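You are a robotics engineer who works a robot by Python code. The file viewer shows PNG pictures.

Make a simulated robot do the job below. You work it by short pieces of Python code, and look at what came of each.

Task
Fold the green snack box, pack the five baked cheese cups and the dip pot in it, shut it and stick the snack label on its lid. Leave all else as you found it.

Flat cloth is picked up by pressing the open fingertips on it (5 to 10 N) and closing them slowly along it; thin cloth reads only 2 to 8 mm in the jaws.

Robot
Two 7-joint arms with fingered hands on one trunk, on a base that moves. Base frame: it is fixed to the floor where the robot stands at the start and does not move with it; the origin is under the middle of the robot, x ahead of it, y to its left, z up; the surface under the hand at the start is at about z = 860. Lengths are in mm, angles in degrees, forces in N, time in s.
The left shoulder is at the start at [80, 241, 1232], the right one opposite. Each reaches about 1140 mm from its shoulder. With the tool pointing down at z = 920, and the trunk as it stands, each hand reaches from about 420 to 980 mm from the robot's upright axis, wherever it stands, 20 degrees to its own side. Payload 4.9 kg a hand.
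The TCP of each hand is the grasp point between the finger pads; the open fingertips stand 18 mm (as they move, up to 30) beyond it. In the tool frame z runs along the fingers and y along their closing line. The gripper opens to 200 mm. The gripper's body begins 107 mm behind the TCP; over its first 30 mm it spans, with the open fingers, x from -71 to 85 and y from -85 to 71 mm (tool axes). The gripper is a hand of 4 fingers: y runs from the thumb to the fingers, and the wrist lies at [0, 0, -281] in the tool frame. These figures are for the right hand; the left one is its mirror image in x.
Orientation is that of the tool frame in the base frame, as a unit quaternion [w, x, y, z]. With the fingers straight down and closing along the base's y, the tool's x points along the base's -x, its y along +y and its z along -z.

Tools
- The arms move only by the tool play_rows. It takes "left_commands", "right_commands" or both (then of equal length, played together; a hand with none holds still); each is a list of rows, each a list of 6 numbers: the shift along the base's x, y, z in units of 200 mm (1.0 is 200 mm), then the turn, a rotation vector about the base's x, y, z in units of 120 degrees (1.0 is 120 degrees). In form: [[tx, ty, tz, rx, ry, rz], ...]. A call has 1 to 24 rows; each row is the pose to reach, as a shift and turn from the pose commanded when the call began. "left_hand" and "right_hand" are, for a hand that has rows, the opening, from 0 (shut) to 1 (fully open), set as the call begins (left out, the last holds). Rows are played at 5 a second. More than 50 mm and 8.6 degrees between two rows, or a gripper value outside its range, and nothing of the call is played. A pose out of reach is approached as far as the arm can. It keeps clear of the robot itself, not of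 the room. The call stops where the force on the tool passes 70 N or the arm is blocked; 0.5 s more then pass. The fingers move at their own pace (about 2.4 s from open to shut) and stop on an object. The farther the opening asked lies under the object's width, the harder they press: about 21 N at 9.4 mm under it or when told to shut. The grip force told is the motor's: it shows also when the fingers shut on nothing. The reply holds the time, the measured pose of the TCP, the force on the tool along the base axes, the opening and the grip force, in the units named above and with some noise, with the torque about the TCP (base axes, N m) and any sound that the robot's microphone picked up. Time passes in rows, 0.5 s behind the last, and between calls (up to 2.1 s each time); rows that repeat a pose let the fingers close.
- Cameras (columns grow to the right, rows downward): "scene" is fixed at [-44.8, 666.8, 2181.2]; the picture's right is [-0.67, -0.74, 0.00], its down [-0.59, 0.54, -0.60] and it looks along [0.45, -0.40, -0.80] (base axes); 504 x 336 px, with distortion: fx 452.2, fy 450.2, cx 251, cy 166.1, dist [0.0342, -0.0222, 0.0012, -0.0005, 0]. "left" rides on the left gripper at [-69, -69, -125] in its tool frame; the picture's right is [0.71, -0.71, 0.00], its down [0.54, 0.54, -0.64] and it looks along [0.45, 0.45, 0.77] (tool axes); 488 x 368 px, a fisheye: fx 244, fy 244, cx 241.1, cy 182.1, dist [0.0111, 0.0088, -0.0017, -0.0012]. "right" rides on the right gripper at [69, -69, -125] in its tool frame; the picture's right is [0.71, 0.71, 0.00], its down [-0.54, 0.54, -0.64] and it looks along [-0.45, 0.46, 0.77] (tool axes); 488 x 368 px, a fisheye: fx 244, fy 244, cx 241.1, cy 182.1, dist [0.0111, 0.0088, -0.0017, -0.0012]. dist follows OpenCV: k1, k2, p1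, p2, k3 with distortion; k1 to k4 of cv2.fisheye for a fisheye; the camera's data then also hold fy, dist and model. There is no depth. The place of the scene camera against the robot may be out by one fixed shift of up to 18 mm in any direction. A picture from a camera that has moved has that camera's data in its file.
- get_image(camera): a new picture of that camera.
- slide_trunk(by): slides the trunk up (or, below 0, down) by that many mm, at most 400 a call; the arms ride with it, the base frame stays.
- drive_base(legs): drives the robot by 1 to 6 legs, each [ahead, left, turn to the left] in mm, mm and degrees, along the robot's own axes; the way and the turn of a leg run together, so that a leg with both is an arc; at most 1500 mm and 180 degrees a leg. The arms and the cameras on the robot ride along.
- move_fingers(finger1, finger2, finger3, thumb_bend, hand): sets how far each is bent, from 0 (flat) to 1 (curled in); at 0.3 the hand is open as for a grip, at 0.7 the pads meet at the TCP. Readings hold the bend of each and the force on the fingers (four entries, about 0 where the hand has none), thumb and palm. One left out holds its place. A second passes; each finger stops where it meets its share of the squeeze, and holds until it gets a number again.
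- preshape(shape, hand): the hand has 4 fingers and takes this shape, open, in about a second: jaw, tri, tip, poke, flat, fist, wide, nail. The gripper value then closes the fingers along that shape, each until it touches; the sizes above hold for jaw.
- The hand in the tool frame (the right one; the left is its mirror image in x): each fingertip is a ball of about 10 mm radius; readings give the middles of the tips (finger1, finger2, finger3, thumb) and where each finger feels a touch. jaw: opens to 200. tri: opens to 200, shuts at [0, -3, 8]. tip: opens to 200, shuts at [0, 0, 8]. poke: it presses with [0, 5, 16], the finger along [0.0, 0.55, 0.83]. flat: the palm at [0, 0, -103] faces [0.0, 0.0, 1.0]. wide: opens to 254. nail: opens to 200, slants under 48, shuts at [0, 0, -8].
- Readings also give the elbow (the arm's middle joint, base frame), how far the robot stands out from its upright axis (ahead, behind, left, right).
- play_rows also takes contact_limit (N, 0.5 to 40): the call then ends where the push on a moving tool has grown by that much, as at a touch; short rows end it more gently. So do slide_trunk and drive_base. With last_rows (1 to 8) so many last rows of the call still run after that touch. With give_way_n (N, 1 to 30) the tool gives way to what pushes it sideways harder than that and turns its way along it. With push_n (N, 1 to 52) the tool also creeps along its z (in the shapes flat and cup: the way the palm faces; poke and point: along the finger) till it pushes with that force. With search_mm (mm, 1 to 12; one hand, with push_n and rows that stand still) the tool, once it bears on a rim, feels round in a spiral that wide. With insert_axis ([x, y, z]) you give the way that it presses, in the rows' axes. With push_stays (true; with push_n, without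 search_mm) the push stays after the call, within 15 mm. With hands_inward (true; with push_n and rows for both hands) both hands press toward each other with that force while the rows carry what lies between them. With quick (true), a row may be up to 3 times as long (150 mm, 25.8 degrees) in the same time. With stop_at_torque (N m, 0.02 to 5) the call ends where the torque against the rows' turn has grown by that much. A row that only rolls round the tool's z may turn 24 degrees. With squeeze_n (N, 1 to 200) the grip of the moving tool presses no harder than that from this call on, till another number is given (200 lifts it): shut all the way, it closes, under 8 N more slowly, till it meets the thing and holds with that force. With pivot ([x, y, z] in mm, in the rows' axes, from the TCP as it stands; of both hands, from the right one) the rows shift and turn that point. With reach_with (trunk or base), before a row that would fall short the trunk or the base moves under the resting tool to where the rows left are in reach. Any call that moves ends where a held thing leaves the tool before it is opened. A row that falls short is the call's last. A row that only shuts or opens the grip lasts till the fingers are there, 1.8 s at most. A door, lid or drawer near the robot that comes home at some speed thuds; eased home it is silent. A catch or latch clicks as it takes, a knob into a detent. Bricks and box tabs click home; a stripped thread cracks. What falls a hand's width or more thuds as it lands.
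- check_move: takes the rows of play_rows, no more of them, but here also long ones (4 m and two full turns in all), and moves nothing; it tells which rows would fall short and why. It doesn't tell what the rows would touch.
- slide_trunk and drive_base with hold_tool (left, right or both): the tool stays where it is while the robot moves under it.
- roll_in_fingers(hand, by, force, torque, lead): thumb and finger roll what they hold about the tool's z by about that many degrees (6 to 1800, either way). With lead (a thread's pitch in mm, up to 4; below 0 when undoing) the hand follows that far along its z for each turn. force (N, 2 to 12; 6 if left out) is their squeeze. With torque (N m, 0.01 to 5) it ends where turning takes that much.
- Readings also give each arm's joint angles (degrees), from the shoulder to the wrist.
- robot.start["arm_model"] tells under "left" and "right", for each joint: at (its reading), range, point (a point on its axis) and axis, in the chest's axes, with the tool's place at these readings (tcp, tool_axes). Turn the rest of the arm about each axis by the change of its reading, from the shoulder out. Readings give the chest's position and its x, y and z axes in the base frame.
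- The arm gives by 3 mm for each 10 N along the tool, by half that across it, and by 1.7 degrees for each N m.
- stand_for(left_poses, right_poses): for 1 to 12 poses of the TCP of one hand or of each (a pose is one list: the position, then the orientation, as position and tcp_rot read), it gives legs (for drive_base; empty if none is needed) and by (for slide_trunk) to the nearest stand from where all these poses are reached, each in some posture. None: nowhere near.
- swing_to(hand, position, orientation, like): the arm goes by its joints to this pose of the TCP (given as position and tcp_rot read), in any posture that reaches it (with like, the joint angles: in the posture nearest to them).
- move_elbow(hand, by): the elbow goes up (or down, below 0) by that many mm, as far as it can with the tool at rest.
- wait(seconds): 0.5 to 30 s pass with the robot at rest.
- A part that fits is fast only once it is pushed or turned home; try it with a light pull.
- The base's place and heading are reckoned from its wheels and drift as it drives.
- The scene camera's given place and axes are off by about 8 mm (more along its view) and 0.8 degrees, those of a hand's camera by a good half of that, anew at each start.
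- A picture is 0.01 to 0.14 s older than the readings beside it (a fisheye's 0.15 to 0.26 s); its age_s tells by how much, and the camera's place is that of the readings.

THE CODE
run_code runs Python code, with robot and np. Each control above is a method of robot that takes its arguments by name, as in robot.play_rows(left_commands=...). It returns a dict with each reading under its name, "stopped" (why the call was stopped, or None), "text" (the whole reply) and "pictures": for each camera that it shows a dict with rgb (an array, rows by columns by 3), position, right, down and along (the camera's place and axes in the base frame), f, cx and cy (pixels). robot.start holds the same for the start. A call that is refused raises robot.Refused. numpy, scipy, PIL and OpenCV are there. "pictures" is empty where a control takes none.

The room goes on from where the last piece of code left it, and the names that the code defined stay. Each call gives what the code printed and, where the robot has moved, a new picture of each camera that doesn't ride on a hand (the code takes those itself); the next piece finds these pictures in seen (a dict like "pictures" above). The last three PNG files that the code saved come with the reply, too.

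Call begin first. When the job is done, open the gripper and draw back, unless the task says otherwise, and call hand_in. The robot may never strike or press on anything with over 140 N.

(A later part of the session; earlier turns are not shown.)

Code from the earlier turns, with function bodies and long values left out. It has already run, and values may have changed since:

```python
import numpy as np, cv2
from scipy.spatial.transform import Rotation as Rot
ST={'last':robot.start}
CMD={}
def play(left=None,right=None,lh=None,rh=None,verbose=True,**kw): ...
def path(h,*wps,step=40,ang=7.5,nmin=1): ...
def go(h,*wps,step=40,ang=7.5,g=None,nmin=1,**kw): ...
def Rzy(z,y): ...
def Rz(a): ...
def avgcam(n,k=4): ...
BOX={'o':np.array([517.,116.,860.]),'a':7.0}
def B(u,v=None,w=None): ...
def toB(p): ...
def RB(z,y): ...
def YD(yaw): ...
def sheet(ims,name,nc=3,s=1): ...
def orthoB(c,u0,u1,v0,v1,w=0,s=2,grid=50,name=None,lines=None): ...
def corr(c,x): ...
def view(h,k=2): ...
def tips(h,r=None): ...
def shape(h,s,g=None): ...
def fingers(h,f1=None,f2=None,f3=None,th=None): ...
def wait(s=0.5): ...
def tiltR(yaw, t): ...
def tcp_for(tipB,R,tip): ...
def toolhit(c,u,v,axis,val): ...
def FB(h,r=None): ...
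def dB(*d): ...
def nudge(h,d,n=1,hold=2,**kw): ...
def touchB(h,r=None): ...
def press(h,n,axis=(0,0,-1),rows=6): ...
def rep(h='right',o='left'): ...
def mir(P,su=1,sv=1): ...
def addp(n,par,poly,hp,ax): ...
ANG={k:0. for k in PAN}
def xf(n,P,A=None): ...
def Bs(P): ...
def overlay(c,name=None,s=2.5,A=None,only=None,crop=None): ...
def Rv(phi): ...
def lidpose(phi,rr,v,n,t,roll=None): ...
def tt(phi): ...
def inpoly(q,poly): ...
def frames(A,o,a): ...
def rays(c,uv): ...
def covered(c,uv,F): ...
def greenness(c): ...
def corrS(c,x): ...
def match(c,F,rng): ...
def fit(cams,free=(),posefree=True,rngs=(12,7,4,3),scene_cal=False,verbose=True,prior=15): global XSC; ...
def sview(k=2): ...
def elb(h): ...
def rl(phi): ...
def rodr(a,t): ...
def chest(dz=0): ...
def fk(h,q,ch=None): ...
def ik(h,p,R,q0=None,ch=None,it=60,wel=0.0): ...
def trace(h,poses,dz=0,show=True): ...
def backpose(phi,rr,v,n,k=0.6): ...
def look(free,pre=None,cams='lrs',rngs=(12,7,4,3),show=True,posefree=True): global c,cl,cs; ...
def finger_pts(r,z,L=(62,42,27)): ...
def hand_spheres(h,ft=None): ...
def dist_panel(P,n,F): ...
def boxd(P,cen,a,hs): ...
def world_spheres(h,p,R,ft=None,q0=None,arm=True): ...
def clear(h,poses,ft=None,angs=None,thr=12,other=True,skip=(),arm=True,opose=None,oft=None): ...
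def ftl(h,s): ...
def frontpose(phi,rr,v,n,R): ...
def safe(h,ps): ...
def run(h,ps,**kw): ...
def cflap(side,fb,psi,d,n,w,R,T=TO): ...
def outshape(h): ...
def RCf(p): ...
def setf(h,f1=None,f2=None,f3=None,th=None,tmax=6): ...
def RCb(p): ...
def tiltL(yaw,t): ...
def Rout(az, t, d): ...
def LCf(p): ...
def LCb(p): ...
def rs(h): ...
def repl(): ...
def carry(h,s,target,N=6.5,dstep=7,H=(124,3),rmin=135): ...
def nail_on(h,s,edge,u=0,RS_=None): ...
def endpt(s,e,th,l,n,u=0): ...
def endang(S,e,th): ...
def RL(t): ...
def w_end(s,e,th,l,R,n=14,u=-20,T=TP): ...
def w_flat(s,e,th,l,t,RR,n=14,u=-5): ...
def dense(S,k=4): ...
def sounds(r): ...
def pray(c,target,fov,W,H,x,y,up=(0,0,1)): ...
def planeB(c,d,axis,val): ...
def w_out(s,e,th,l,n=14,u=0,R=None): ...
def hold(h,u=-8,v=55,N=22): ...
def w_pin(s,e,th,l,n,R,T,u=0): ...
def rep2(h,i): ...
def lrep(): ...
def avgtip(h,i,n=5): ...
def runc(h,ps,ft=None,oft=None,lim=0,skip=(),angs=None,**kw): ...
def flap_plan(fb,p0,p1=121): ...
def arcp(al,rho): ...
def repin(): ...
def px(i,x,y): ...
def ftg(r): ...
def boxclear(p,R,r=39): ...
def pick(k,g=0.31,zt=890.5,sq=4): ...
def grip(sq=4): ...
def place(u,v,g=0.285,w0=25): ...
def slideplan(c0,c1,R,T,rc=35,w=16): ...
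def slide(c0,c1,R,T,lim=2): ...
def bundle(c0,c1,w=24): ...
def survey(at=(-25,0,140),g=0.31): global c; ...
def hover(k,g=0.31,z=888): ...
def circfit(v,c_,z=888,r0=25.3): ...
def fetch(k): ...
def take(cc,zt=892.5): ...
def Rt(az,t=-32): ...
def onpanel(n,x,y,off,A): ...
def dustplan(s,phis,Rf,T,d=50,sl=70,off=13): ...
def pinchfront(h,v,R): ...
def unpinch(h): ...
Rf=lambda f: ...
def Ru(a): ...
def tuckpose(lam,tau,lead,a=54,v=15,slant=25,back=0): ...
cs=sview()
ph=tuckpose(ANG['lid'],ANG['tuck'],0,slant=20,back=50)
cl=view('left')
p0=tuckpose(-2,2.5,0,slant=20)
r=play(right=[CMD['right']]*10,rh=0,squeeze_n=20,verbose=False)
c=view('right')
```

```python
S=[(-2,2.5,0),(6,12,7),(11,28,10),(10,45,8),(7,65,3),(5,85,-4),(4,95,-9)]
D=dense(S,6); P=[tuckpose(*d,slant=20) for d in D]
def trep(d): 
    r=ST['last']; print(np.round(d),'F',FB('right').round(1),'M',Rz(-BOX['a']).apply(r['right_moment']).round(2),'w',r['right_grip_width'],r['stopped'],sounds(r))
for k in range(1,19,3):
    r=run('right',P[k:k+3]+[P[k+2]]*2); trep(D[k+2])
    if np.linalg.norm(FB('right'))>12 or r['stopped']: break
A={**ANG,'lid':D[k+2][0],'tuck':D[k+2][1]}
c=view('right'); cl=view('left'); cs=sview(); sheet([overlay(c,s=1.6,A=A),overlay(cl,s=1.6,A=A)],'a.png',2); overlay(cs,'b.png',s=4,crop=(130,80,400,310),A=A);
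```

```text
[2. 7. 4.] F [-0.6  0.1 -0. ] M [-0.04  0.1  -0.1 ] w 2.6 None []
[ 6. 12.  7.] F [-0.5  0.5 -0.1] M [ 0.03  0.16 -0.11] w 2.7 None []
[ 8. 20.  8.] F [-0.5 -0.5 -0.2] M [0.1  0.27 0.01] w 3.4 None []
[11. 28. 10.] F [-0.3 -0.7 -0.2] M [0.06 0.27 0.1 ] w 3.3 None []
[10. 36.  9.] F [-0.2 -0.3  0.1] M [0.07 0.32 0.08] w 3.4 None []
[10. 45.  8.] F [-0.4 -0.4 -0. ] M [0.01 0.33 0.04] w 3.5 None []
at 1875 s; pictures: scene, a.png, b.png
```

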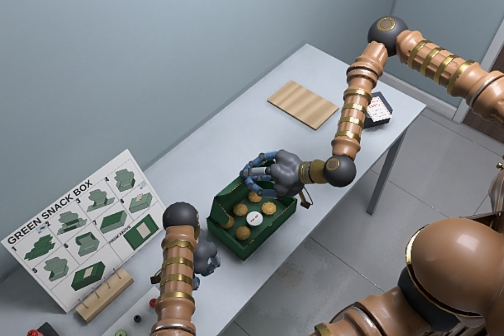

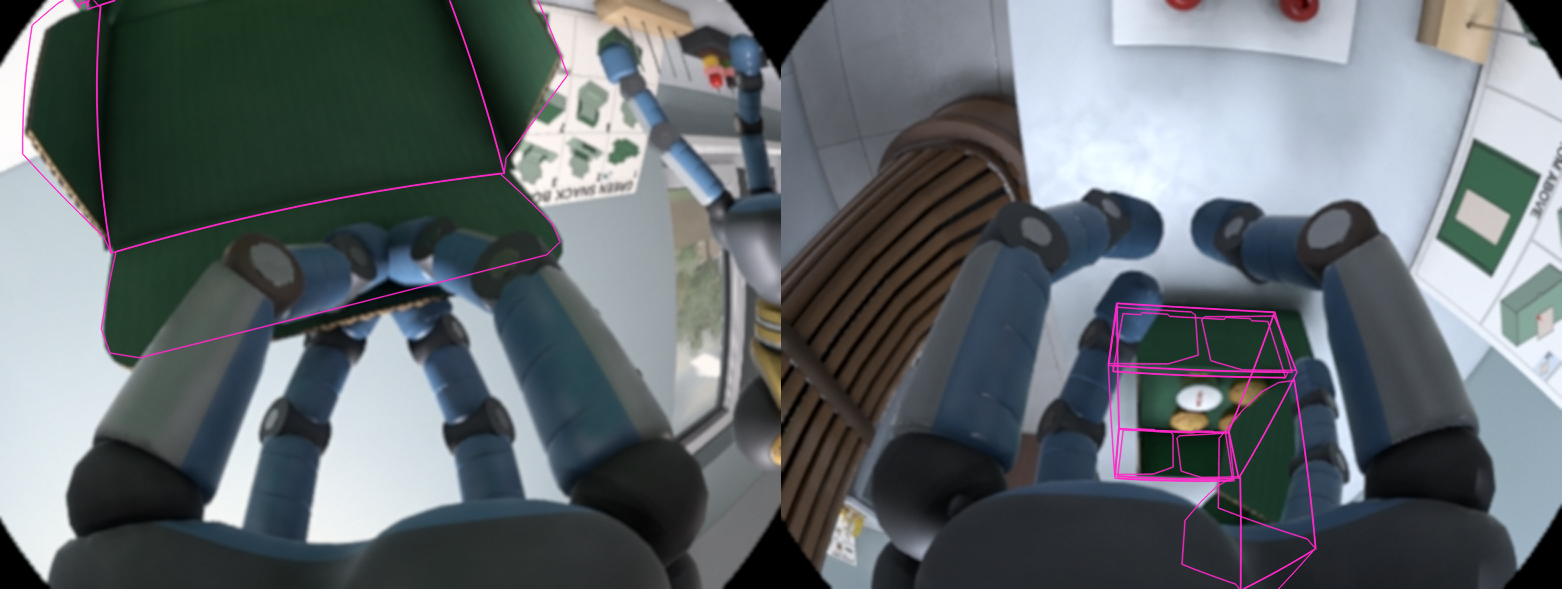

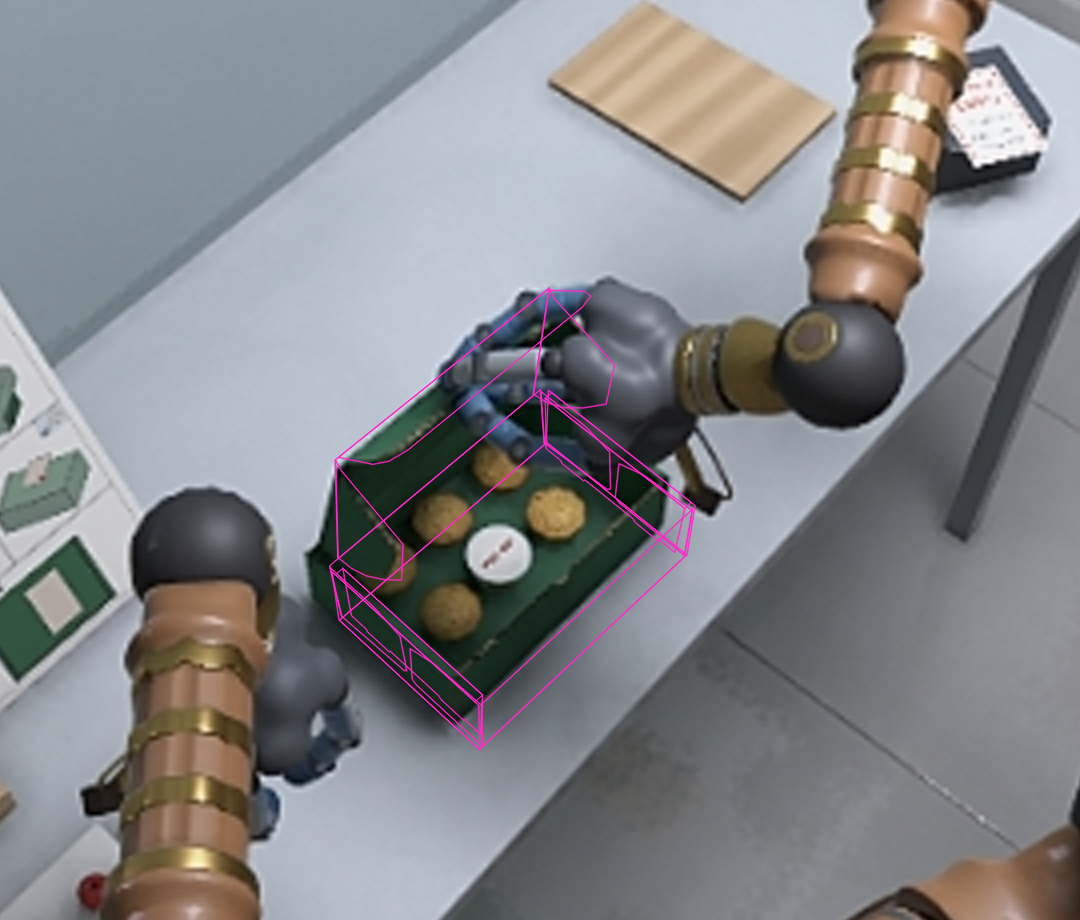

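```python
o0=BOX['o'].copy(); BOX['o']=B(34,0,0); ANG.update(lid=22,tuck=33)
fit([c,cl,cs],['lid','tuck','back'],rngs=(12,7,4,3),prior=8)
sheet([overlay(c,s=1.6),overlay(cl,s=1.6)],'a.png',2); overlay(cs,'b.png',s=4,crop=(130,80,400,310)); print(tips('right').mean(0),onpanel('tuck',319+54,15,1.5,ANG))
```

```text
box [528.  171.6 860. ] 4.62 {'lid': np.float64(11.3), 'tuck': np.float64(25.8), 'back': np.float64(92.2)} med res 0.7 {'dR': 29, 'dL': 36, 'lid': 39, 'tuck': 43, 'iR': 14, 'cfL': 17, 'cfR': 20, 'base': 105, 'front': 125, 'eL': 69, 'cbL': 24, 'back': 15, 'eR': 43, 'sR': 35, 'sL': 1, 'iL': 1}
[  3.69623102  14.32450956 277.02152025] [  7.94766239  15.         278.17032196]
at 1875 s; pictures: a.png, b.png
```

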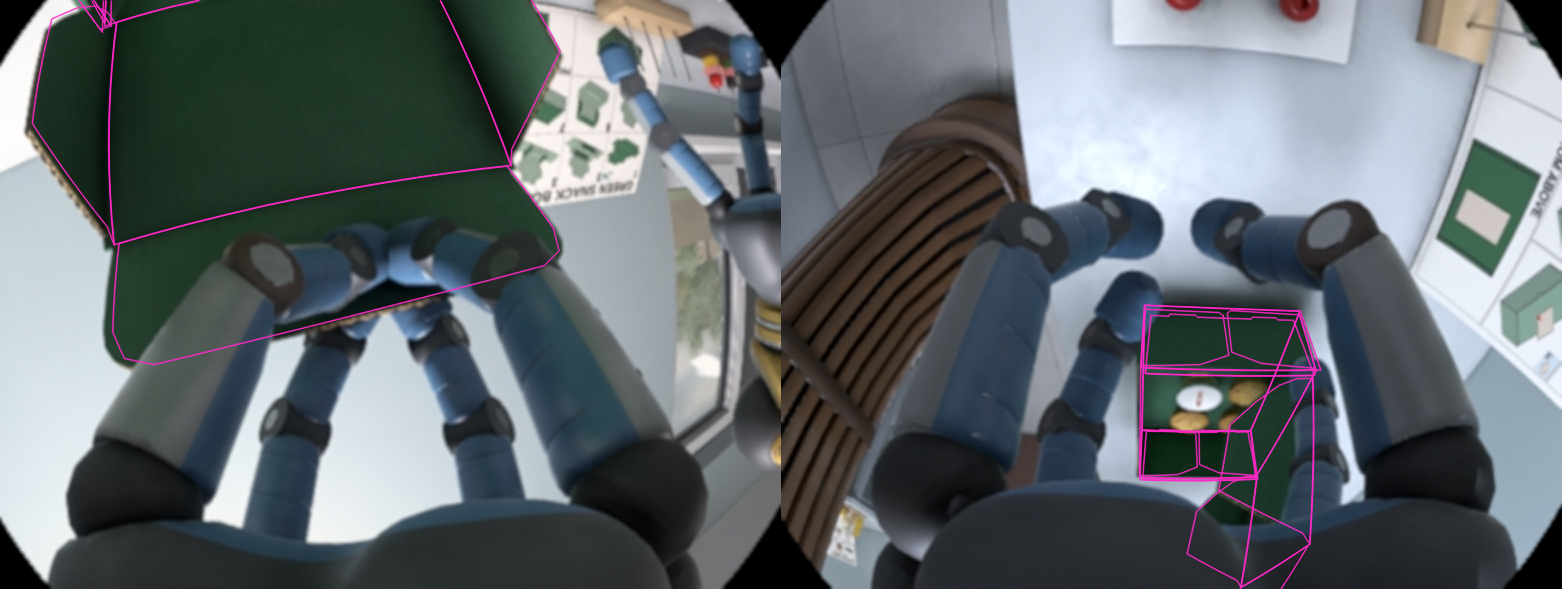

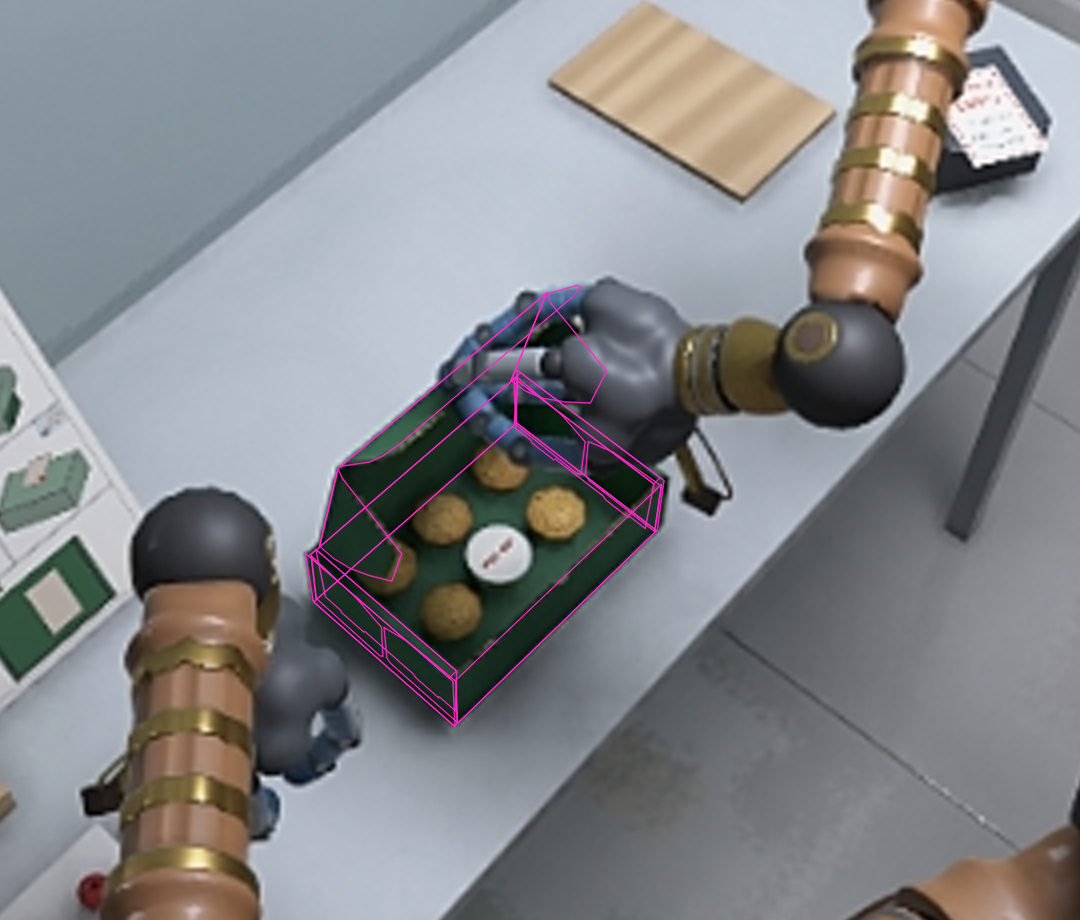

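```python
ANG.update(back=89); BOX['a']=4.2
pc,Rc=CMD['right']
S=[(15,27,17),(12,45,5),(9,62,-3),(6,80,-8),(4,95,-12)]
D=dense(S,6); P=[tuckpose(*d,slant=20) for d in D]
e=pc-P[0][0]; eR=(Rc*P[0][1].inv()).as_rotvec(); print(Rz(-BOX['a']).apply(e).round(1),np.degrees(eR).round(1))
ev=dB(0,Rz(-BOX['a']).apply(e)[1],0)
P=[(p+ev+(e-ev)*max(0,1-i/8),Rot.from_rotvec(eR*max(0,1-i/8))*R) for i,(p,R) in enumerate(P)]
clear('right',P,ft=ftg(16),angs=[dict(lid=d[0],tuck=d[1]) for d in D],oft=ST['last']['left_fingertips'],skip=('tuck',))
for k in range(1,25,3):
    r=run('right',P[k:k+3]+[P[k+2]]*2,squeeze_n=20 if k<6 else 10); trep(D[k+2])
    if np.linalg.norm(FB('right'))>12 or r['stopped']: break
A={**ANG,'lid':D[k+2][0],'tuck':D[k+2][1]}
c=view('right'); cl=view('left'); cs=sview(); sheet([overlay(c,s=1.6,A=A),overlay(cl,s=1.6,A=A)],'a.png',2); overlay(cs,'b.png',s=4,crop=(130,80,400,310),A=A);
```

```text
[-6.6 -1.6 -2. ] [-0.  -0.  -0.9]
right n 25 joint margin (18, 0) | 
[14. 36. 11.] F [-0.3  0.   0.1] M [-0.01  0.26 -0.03] w 2.8 None []
[12. 45.  5.] F [-1.3  0.   2.3] M [-0.02  0.22  0.01] w 2.6 None []
[10. 54.  1.] F [-2.   1.6  5.9] M [ 0.13  0.04 -0.04] w 2.6 None []
[ 9. 62. -3.] F [-2.3  0.5  6.3] M [ 0.06 -0.04 -0.02] w 1.6 None []
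[ 8. 71. -6.] F [-1.5  2.1  5.5] M [ 0.03 -0.04 -0.01] w 3.0 None []
[ 6. 80. -8.] F [-1.8  1.9  5.2] M [ 0.03 -0.04  0.  ] w 2.4 None []
[  5.  88. -10.] F [-1.4  1.9  5.1] M [ 0.02 -0.06  0.01] w 2.5 None []
[  4.  95. -12.] F [-0.8  1.9  4.9] M [-0.02 -0.12  0.04] w 2.7 None []
at 1888 s; pictures: scene, a.png, b.png
```

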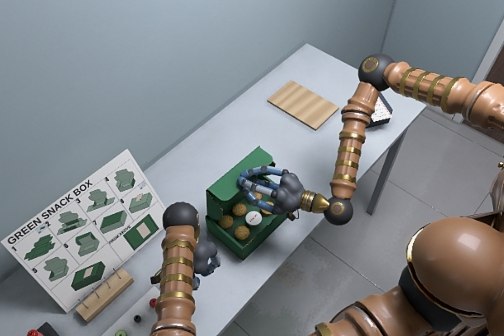

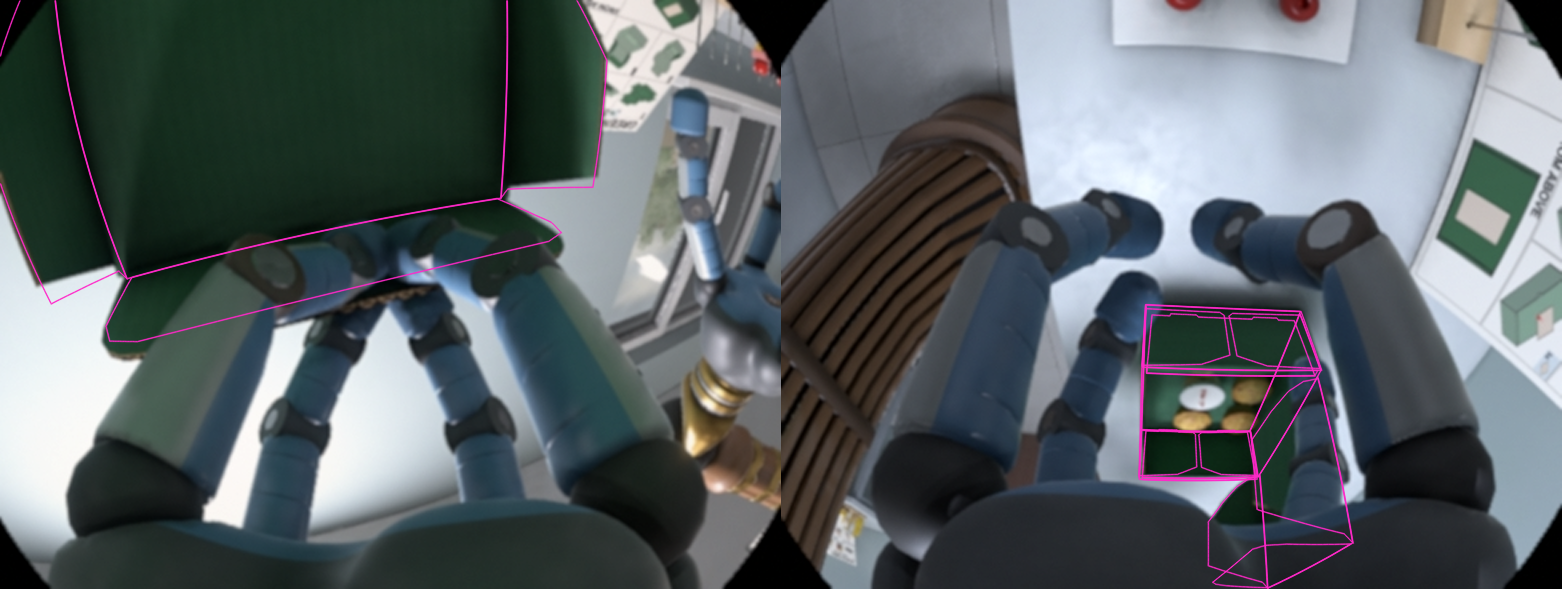

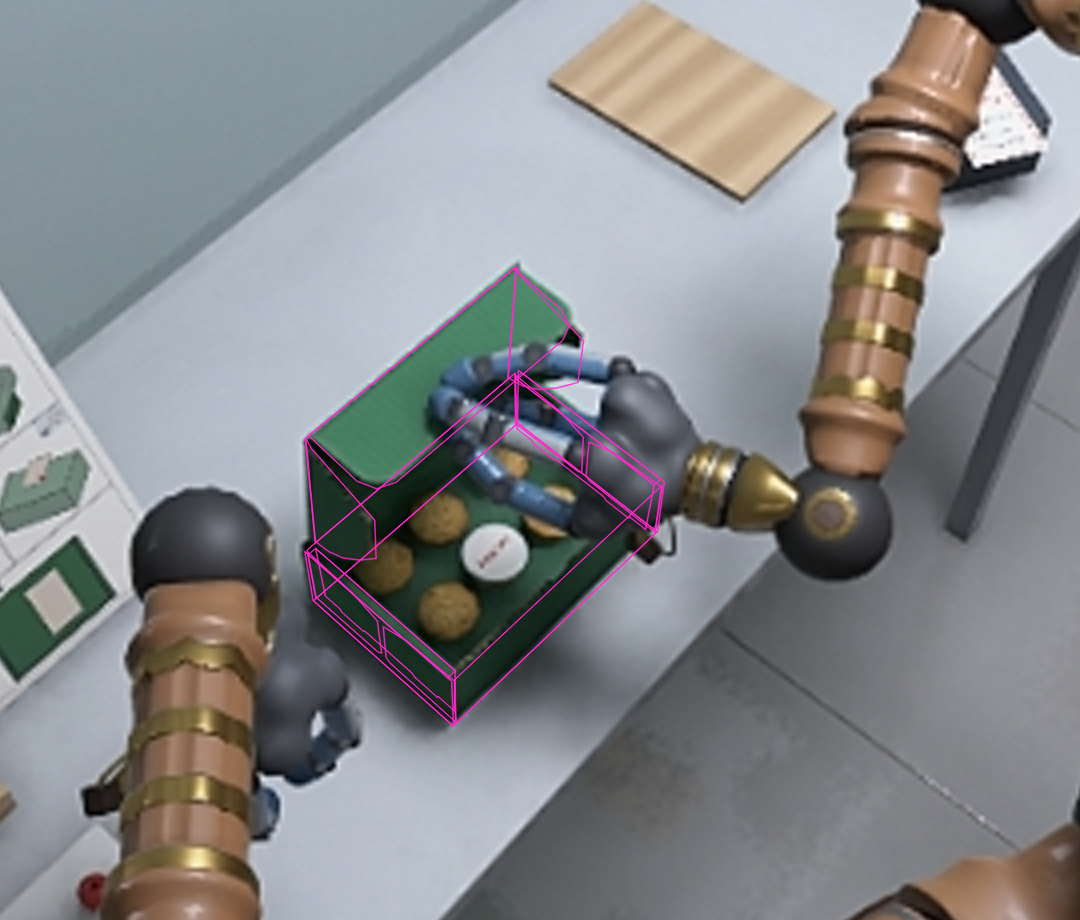

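```python
S=[(4,95,-12),(5,80,-8),(6,62,-2)]
D=dense(S,5); P2=[tuckpose(*d,slant=20) for d in D]; P2=[(p+ev,R) for p,R in P2]
for k in range(1,11,2):
    r=run('right',P2[k:k+2]+[P2[k+1]]*2); trep(D[k+1])
r=play(right=[CMD['right']]*8,rh=0.3,squeeze_n=200,verbose=False); print(r['stopped']); r=play(right=[CMD['right']]*4,rh=0.3,verbose=False); print(r['right_grip_width'],touchB('right'))
p,R=CMD['right']; run('right',path('right',(p+R.apply([0,0,-70]),R),step=10))
look(['lid','tuck','back'],pre={'lid':4,'tuck':60,'back':87},rngs=(9,6,4,3))
```

```text
[  4.  89. -10.] F [-0.7  1.3  2.7] M [ 0.01 -0.05  0.01] w 2.4 None []
[ 5. 83. -9.] F [-0.7  0.8  2.1] M [-0.01 -0.02 -0.01] w 1.9 None []
[ 5. 76. -7.] F [-0.3  0.6  1.5] M [-0.01  0.    0.02] w 1.9 None []
[ 6. 69. -4.] F [ 0.  -0.2  0.4] M [0.04 0.03 0.  ] w 2.1 None []
[ 6. 62. -2.] F [ 0.1 -0.9 -0.1] M [0.   0.01 0.  ] w 2.8 None []
None
60.3 None
box [531.4 171.7 860. ] 5.21 {'lid': np.float64(3.5), 'tuck': np.float64(57.4), 'back': np.float64(90.7)} med res 0.49 {'iR': 18, 'cfL': 19, 'cfR': 16, 'base': 105, 'front': 117, 'eL': 74, 'cbL': 25, 'back': 18, 'eR': 47, 'dR': 34, 'sR': 51, 'dL': 37, 'lid': 56, 'tuck': 56, 'sL': 1}
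at 1900 s; pictures: scene, a.png, b.png
```

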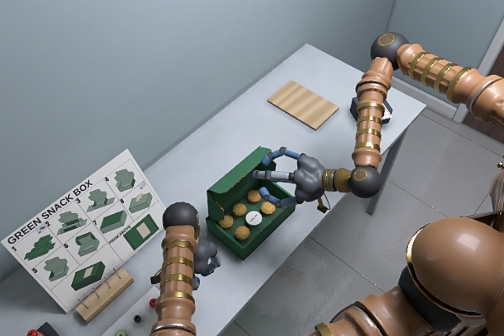

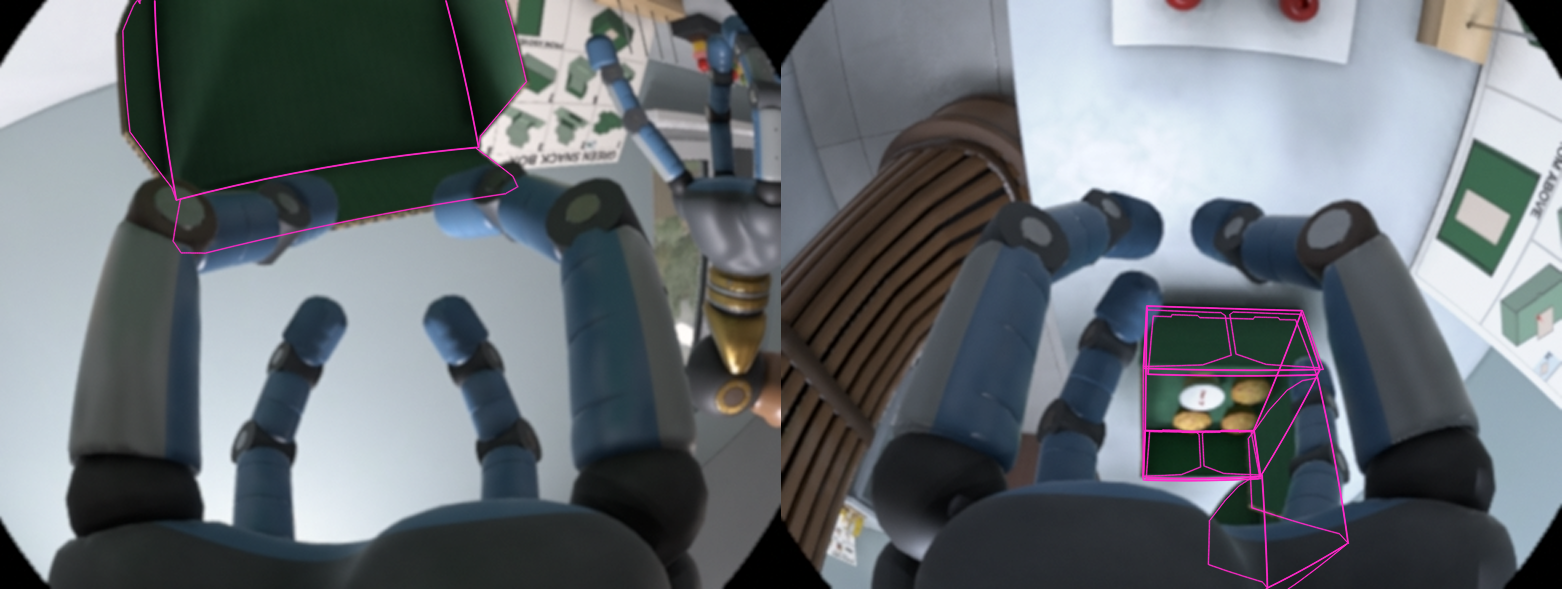

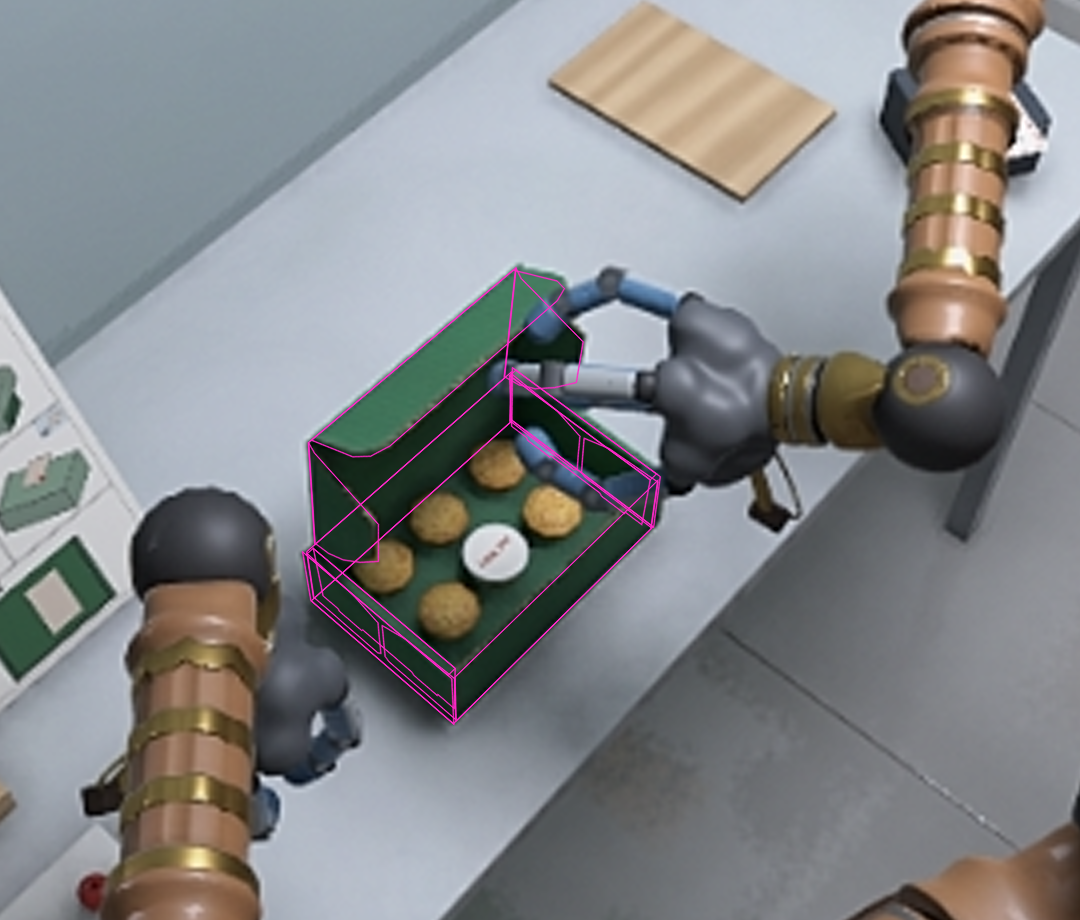

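```python
BOX['a']=4.8; ANG.update(back=89.5,lid=4.5,tuck=57.5)
def vb(lam,tau,at=40,Dd=78,v=0,pitch=None,lift=0):
    A=dict(ANG); A.update(lid=lam,tuck=tau)
    L=onpanel('tuck',319+at,v,13,A)
    als=np.arange(5,120,0.25); Us=np.array([onpanel('lid',319-a,v,13,A) for a in (5,120)]); U=Us[0]+(Us[1]-Us[0])*((als-5)/115)[:,None]
    j=np.abs(np.linalg.norm(U-L,axis=1)-Dd).argmin(); d=U[j]-L; th=np.degrees(np.arctan2(d[2],d[0]))
    if pitch is not None: th=pitch(th)
    R=Rv(th)*YD(-45); mid=L+Dd/2*np.array([np.cos(np.radians(th)),0,np.sin(np.radians(th))])
    return (tcp_for(mid+[0,0,lift],R,np.array([0,0,8.])),R),th,als[j]
S=[(4.5,57.5),(15,68),(30,78),(45,84),(56,103),(61,105),(67,105)]
for s in S: print(s,np.round(vb(*s)[1:],1),onpanel('tuck',390,0,3,{**ANG,'lid':s[0],'tuck':s[1]}).round(1))
D=dense(S,5); P=[vb(*d,pitch=lambda t:max(t,0))[0] for d in D]; AA=[dict(lid=d[0],tuck=d[1]) for d in D]
RB_=YD(135); pb=B(173,0,42)
clear('right',P[:11],ft=ftg(55),angs=AA[:11],oft=ST['last']['left_fingertips'])
clear('right',P[10:],ft=ftg(55),angs=AA[10:],opose=(pb,RB_),oft=ftl('left',ftg(110)),thr=30)
for yaw in [135,45,-45]:
    print(yaw,end=' '); clear('left',[(B(190,0,300),YD(yaw)),(B(190,0,150),YD(yaw)),(pb,YD(yaw))],ft=ftl('left',ftg(110)),angs=[AA[10]]*3,opose=P[10],oft=ftg(55),thr=50)
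```

```text
(4.5, 57.5) [-55.4  34.8] [ 10.1   0.  276.1]
(15, 68) [-40.1  36.5] [-27.8   0.  247.2]
(30, 78) [-21.2  39.2] [-65.    0.  200.8]
(45, 84) [-4.2 41.5] [-87.    0.  152.4]
(56, 103) [10.2 51.8] [-78.1   0.  105.9]
(61, 105) [15.4 53. ] [-77.3   0.   91.1]
(67, 105) [21.4 53. ] [-77.6   0.   74.3]
right n 11 joint margin (24, 0) | tuck-f1T -0@10, tuck-thT -0@10, tuck-thd 7@0, tuck-f1d 7@0
right n 21 joint margin (25, 0) | other-palm -25@0, other-f2p -17@0, tuck-thT -0@18, tuck-f1T -0@18, lid-f3T -0@10, lid-f2T -0@10, tuck-thd 11@18, tuck-f1d 11@18, lid-f3d 12@10, lid-f2d 12@10, other-f2m 12@0, front-thT 16@20, front-f1T 16@20, other-neck 18@0, front-thd 25@20, front-f1d 25@20
135 left n 3 joint margin (26, 0) | other-fore -24@2, back-f2T 0@2, back-f1T 0@2, back-f2d 4@2, back-f1d 4@2, back-f2m 10@2, back-f1m 10@2, lid-f2m 13@2, lid-f1m 13@2, lid-f2d 19@2, lid-f1d 19@2, base-f1T 23@2, base-f2T 23@2, table-f1T 24@2, table-f2T 24@2, table-f3T 24@2
45 left n 3 joint margin (27, 0) | other-fore -24@2, back-f3T 0@2, back-f2T 0@2, back-f3d 4@2, back-f2d 4@2, back-f3m 10@2, back-f2m 10@2, lid-f3m 13@2, lid-f2m 13@2, lid-f3d 19@2, lid-f2d 19@2, base-f2T 23@2, base-f3T 23@2, table-f1T 24@2, table-f2T 24@2, table-f3T 24@2
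-45 left n 3 joint margin (-397, 2) | other-fore -81@0, back-thT 0@2, back-f3T 0@2, back-thd 4@2, back-f3d 4@2, back-thm 10@2, back-f3m 10@2, lid-thm 13@2, lid-f3m 13@2, lid-thd 19@2, lid-f3d 19@2, base-f3T 23@2, base-thT 23@2, table-f1T 24@2, table-f2T 24@2, table-f3T 24@2
at 1900 s; pictures: none, as the robot has not moved
```

```python
vv=-15
D=dense(S,5); P=[vb(*d,v=vv,pitch=lambda t:max(t,0))[0] for d in D]; AA=[dict(lid=d[0],tuck=d[1]) for d in D]
p,R=CMD['right']; p0,R0=P[0]
ps=path('right',(p+[0,0,40]+R.apply([0,0,-20]),R),(p0+dB(-25,0,60),R0),(p0+dB(0,0,40),R0))
runc('right',ps,lim=8); play(right=[CMD['right']]*6,rh=0.45,verbose=False); wait(1); print(ST['last']['right_fingertips']); rs('right')
r=go('right',(p0+dB(0,0,3),R0),step=6,contact_limit=2,verbose=False); print(r['stopped'])
def vrep(d):
    tb=touchB('right') or [None]*4
    print(np.round(d),'F',FB('right').round(1),'ff',ST['last']['right_finger forces'],'L',tb[0],tb[3],'U',tb[1],tb[2],'| left',FB('left').round(1),sounds(ST['last']))
for k in range(1,15,2):
    r=run('right',path('right',P[k],P[k+1],step=6)+[P[k+1]]*2); vrep(D[k+1])
    if np.linalg.norm(FB('right'))>9 or r['stopped']: break
look(['lid','tuck','back'],pre=dict(AA[k+1]),rngs=(9,6,4,3))
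```

```text
right n 13 joint margin (5, 1) | 
[[54.7, -0.2, 8.9], [0.2, 54.7, 8.3], [-54.7, 0.4, 7.5], [-0.3, -54.9, 8.3]]
None
[ 9. 62.] F [0.2 0.1 1.2] ff [0.1, 0.1, 0.0, 0.0, 0.8, 0.1] L None [ 20.6 -49.2 256.4] U None None | left [ 0.1  0.1 -0.2] []
[13. 66.] F [0.6 0.4 1.1] ff [0.1, 0.0, 0.0, 0.0, 1.3, 0.0] L None [  6.4 -50.5 248.6] U None None | left [-0.3  0.2 -0.1] []
[18. 70.] F [0.5 0.1 1. ] ff [0.0, 0.0, 0.1, 0.0, 1.2, 0.0] L None [-12.5 -51.5 238. ] U None None | left [-0.   0.2 -0.1] []
[24. 74.] F [-0.1 -0.1  2.6] ff [2.6, 0.0, 0.1, 0.0, 0.1, 0.0] L [-18.5  29.2 224.3] None U None None | left [ 0.3 -0.2  0.1] []
[30. 78.] F [-0.6 -0.3  2.7] ff [3.1, 0.0, 0.0, 0.0, 0.0, 0.0] L [-35.2  27.  211.9] None U None None | left [-0.  -0.2 -0.2] []
[36. 80.] F [-0.9 -0.4  2.6] ff [2.8, 0.1, 0.1, 0.1, 0.1, 0.0] L [-48.6  29.4 194.5] None U None None | left [-0.1  0.  -0.3] []
[42. 83.] F [-2.2 -0.8  2.8] ff [3.7, 0.0, 0.0, 0.1, 0.0, 0.0] L [-59.8  28.6 179.7] None U None None | left [ 0.2  0.1 -0. ] []
box [532.2 171.8 860. ] 4.89 {'lid': np.float64(41.9), 'tuck': np.float64(70.7), 'back': np.float64(91.9)} med res 0.49 {'iR': 4, 'cfL': 29, 'cfR': 28, 'tuck': 24, 'front': 179, 'base': 146, 'eR': 36, 'eL': 86, 'lid': 128, 'back': 98, 'cbL': 23, 'dR': 34, 'sR': 8, 'sL': 3, 'dL': 12, 'iL': 1}
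at 1921 s; pictures: scene, a.png, b.png
```

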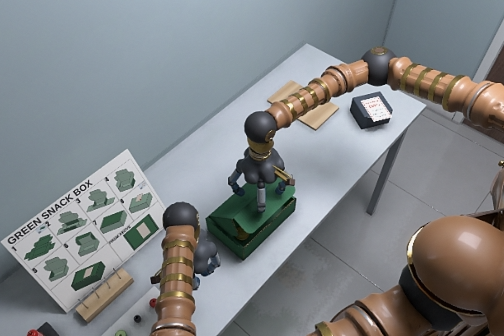

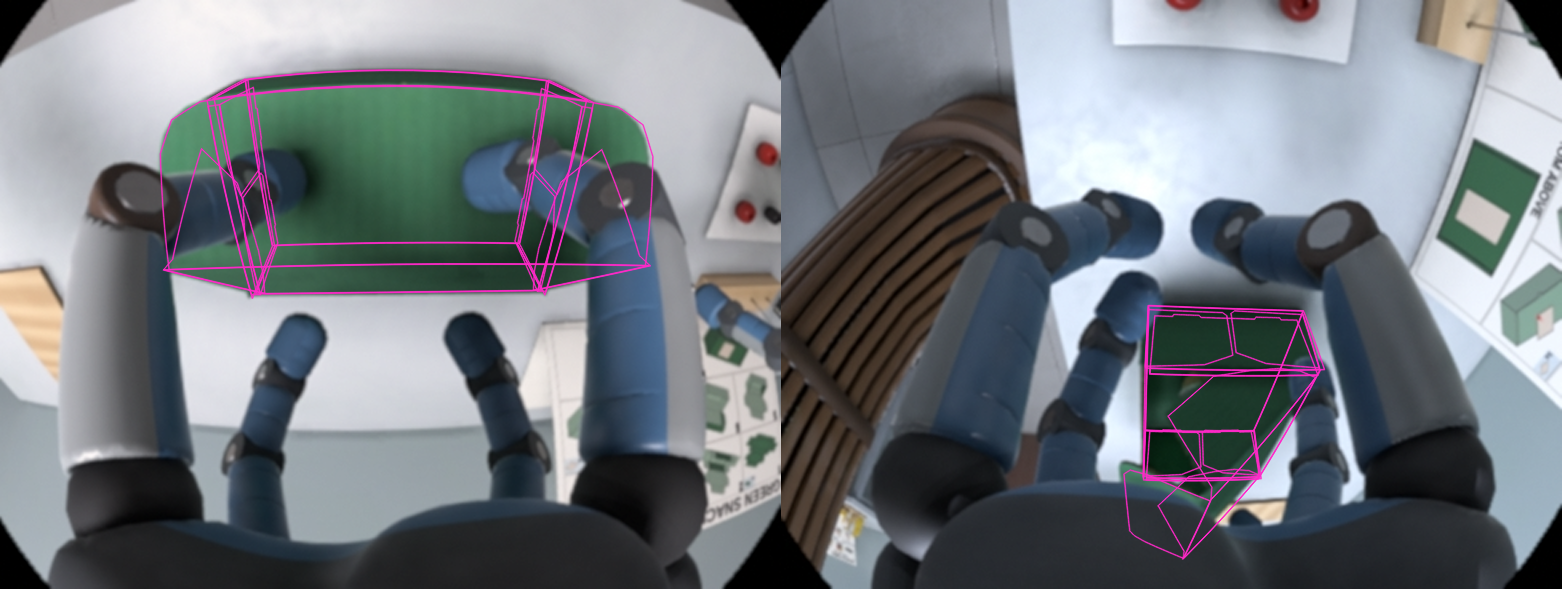

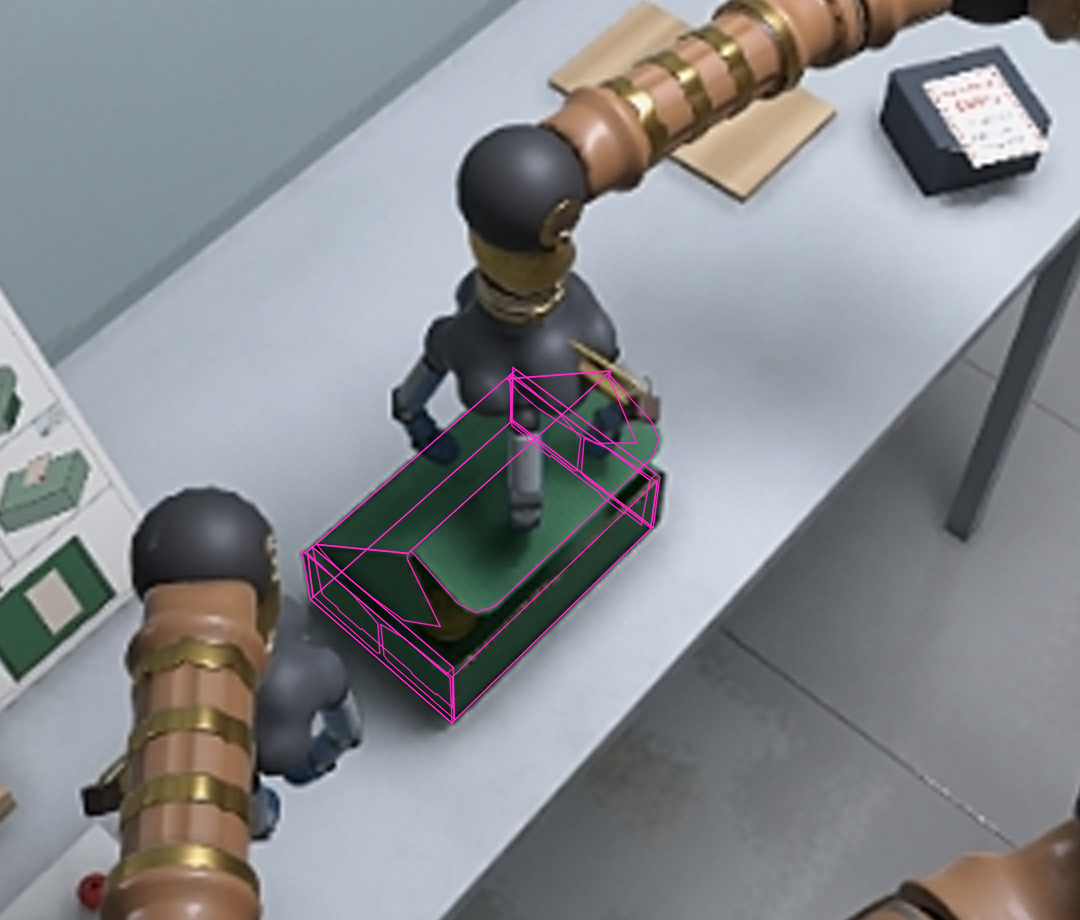

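```python
ftb=ftl('left',ftg(110)); oft=ST['last']['right_fingertips']
for yaw in [135,45]:
  for vb_ in [0,25]:
    for tl in [0,-8]:
        R=Rv(tl)*YD(yaw); Tn=Rz(BOX['a']).apply([-77.8,0,-8]); Tn=YD(yaw).inv().apply(Tn)
        pb=tcp_for((95,vb_,32),R,Tn)
        ps=path('left',(B(0,240,260),YD(yaw)),(B(170,90,270),YD(yaw)),(pb+dB(15,0,150),R),(pb+dB(10,0,0),R),(pb,R))
        print(yaw,vb_,tl,end=' '); clear('left',ps,ft=ftb,oft=oft,thr=30,skip=('back','base'))
```

```text
135 0 0 left n 19 joint margin (29, 6) | other-f2T -9@7, other-f2d -1@7, other-fore 11@18, other-f2m 14@7, lid-f2m 17@18, lid-f1m 17@18, lid-f2T 18@16, lid-f1T 18@16, lid-f2d 19@16, lid-f1d 19@16, table-f1T 22@17, table-f2T 22@17, table-f3T 22@17, table-thT 22@17, iL-f1T 30@18, iR-f2T 30@18
135 0 -8 left n 19 joint margin (27, 13) | other-f2T -9@7, other-fore -2@17, other-f2d -1@7, table-f3T -0@17, table-thT -0@17, table-f3d 13@17, table-thd 13@17, other-f2m 14@7, lid-f2T 18@16, lid-f1T 18@16, lid-f2d 21@16, lid-f1d 21@16, table-f1T 21@17, table-f2T 21@17, lid-f2m 23@18, lid-f1m 23@18
135 25 0 left n 18 joint margin (29, 6) | other-f2T -9@7, other-f2d -1@7, iL-f1T 11@17, cbL-f1T 12@17, other-f2m 14@7, eL-f1T 14@17, iL-f1d 17@17, lid-f2m 17@17, lid-f1m 17@17, lid-f2T 18@15, lid-f1T 18@15, cbL-f1d 19@17, lid-f2d 19@15, lid-f1d 19@15, eL-f1d 20@17, table-f1T 22@16
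135 25 -8 left n 18 joint margin (27, 12) | other-f2T -9@7, other-f2d -1@7, table-f3T -0@16, table-thT -0@16, iL-f1T 11@17, cbL-f1T 12@17, table-f3d 13@16, table-thd 13@16, other-f2m 14@7, eL-f1T 14@17, other-fore 15@16, lid-f2T 18@15, lid-f1T 18@15, iL-f1d 18@17, cbL-f1d 20@17, eL-f1d 21@17
45 0 0 left n 28 joint margin (30, 18) | other-f3T -9@16, other-f3d -1@16, other-fore 12@27, other-f3m 14@16, lid-f3m 17@27, lid-f2m 17@27, lid-f3T 18@25, lid-f2T 18@25, lid-f3d 19@25, lid-f2d 19@25, table-f1T 22@26, table-f2T 22@26, table-f3T 22@26, table-thT 22@26, iL-f2T 30@27, iR-f3T 30@27
45 0 -8 left n 28 joint margin (28, 22) | other-f3T -9@16, other-f3d -1@16, other-fore -1@26, table-f1T -0@26, table-thT -0@26, table-f1d 13@26, table-thd 13@26, other-f3m 14@16, lid-f3T 18@25, lid-f2T 18@25, lid-f3d 21@25, lid-f2d 21@25, table-f2T 21@26, table-f3T 21@26, lid-f3m 23@27, lid-f2m 23@27
45 25 0 left n 27 joint margin (30, 18) | other-f3T -9@16, other-f3d -1@16, iL-f2T 11@26, cbL-f2T 12@26, other-f3m 14@16, eL-f2T 14@26, iL-f2d 17@26, lid-f3m 17@26, lid-f2m 17@26, lid-f3T 18@24, lid-f2T 18@24, cbL-f2d 19@26, lid-f3d 19@24, lid-f2d 19@24, eL-f2d 20@26, table-f1T 22@25
45 25 -8 left n 27 joint margin (28, 21) | other-f3T -9@16, other-f3d -1@16, table-f1T -0@25, table-thT -0@25, iL-f2T 11@26, cbL-f2T 12@26, table-f1d 13@25, table-thd 13@25, other-f3m 14@16, eL-f2T 14@26, other-fore 16@25, lid-f3T 18@24, lid-f2T 18@24, iL-f2d 18@26, cbL-f2d 20@26, eL-f2d 21@26
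at 1921 s; pictures: none, as the robot has not moved
```

```python
shape('left','jaw',0.3); wait(1)
R=YD(135); pb=B(173+10,20,42)
ps=path('left',(B(10,250,260),R),(B(160,120,280),R),(B(195,25,240),R),(B(195,20,170),R))
res=clear('left',ps,oft=oft,thr=60)
runc('left',ps,lim=12); play(left=[CMD['left']]*10,lh=1.0,verbose=False); wait(1); print(ST['last']['left_fingertips'],elb('left'))
runc('left',path('left',(pb,R),step=20),lim=3,contact_limit=3); rs('left')
print(tips('left').round(1)); cl=view('left'); cs=sview(); overlay(cl,'a.png',s=2); overlay(cs,'b.png',s=4,crop=(130,60,400,290));
```

```text
left n 14 joint margin (28, 7) | other-fore 51@13, other-f2m 59@7
left n 14 joint margin (28, 7) | 
[[-109.0, 0.0, 7.9], [0.0, 109.0, 8.1], [110.5, 0.0, 7.5], [-0.1, -110.1, 7.5]] [-143.  251.  528.]
left n 7 joint margin (36, 0) | 
[[107.1  97.4  34. ]
 [107.  -56.8  34.1]
 [262.2 -57.9  34.6]
 [261.9  98.2  34.3]]
at 1940 s; pictures: scene, a.png, b.png
```

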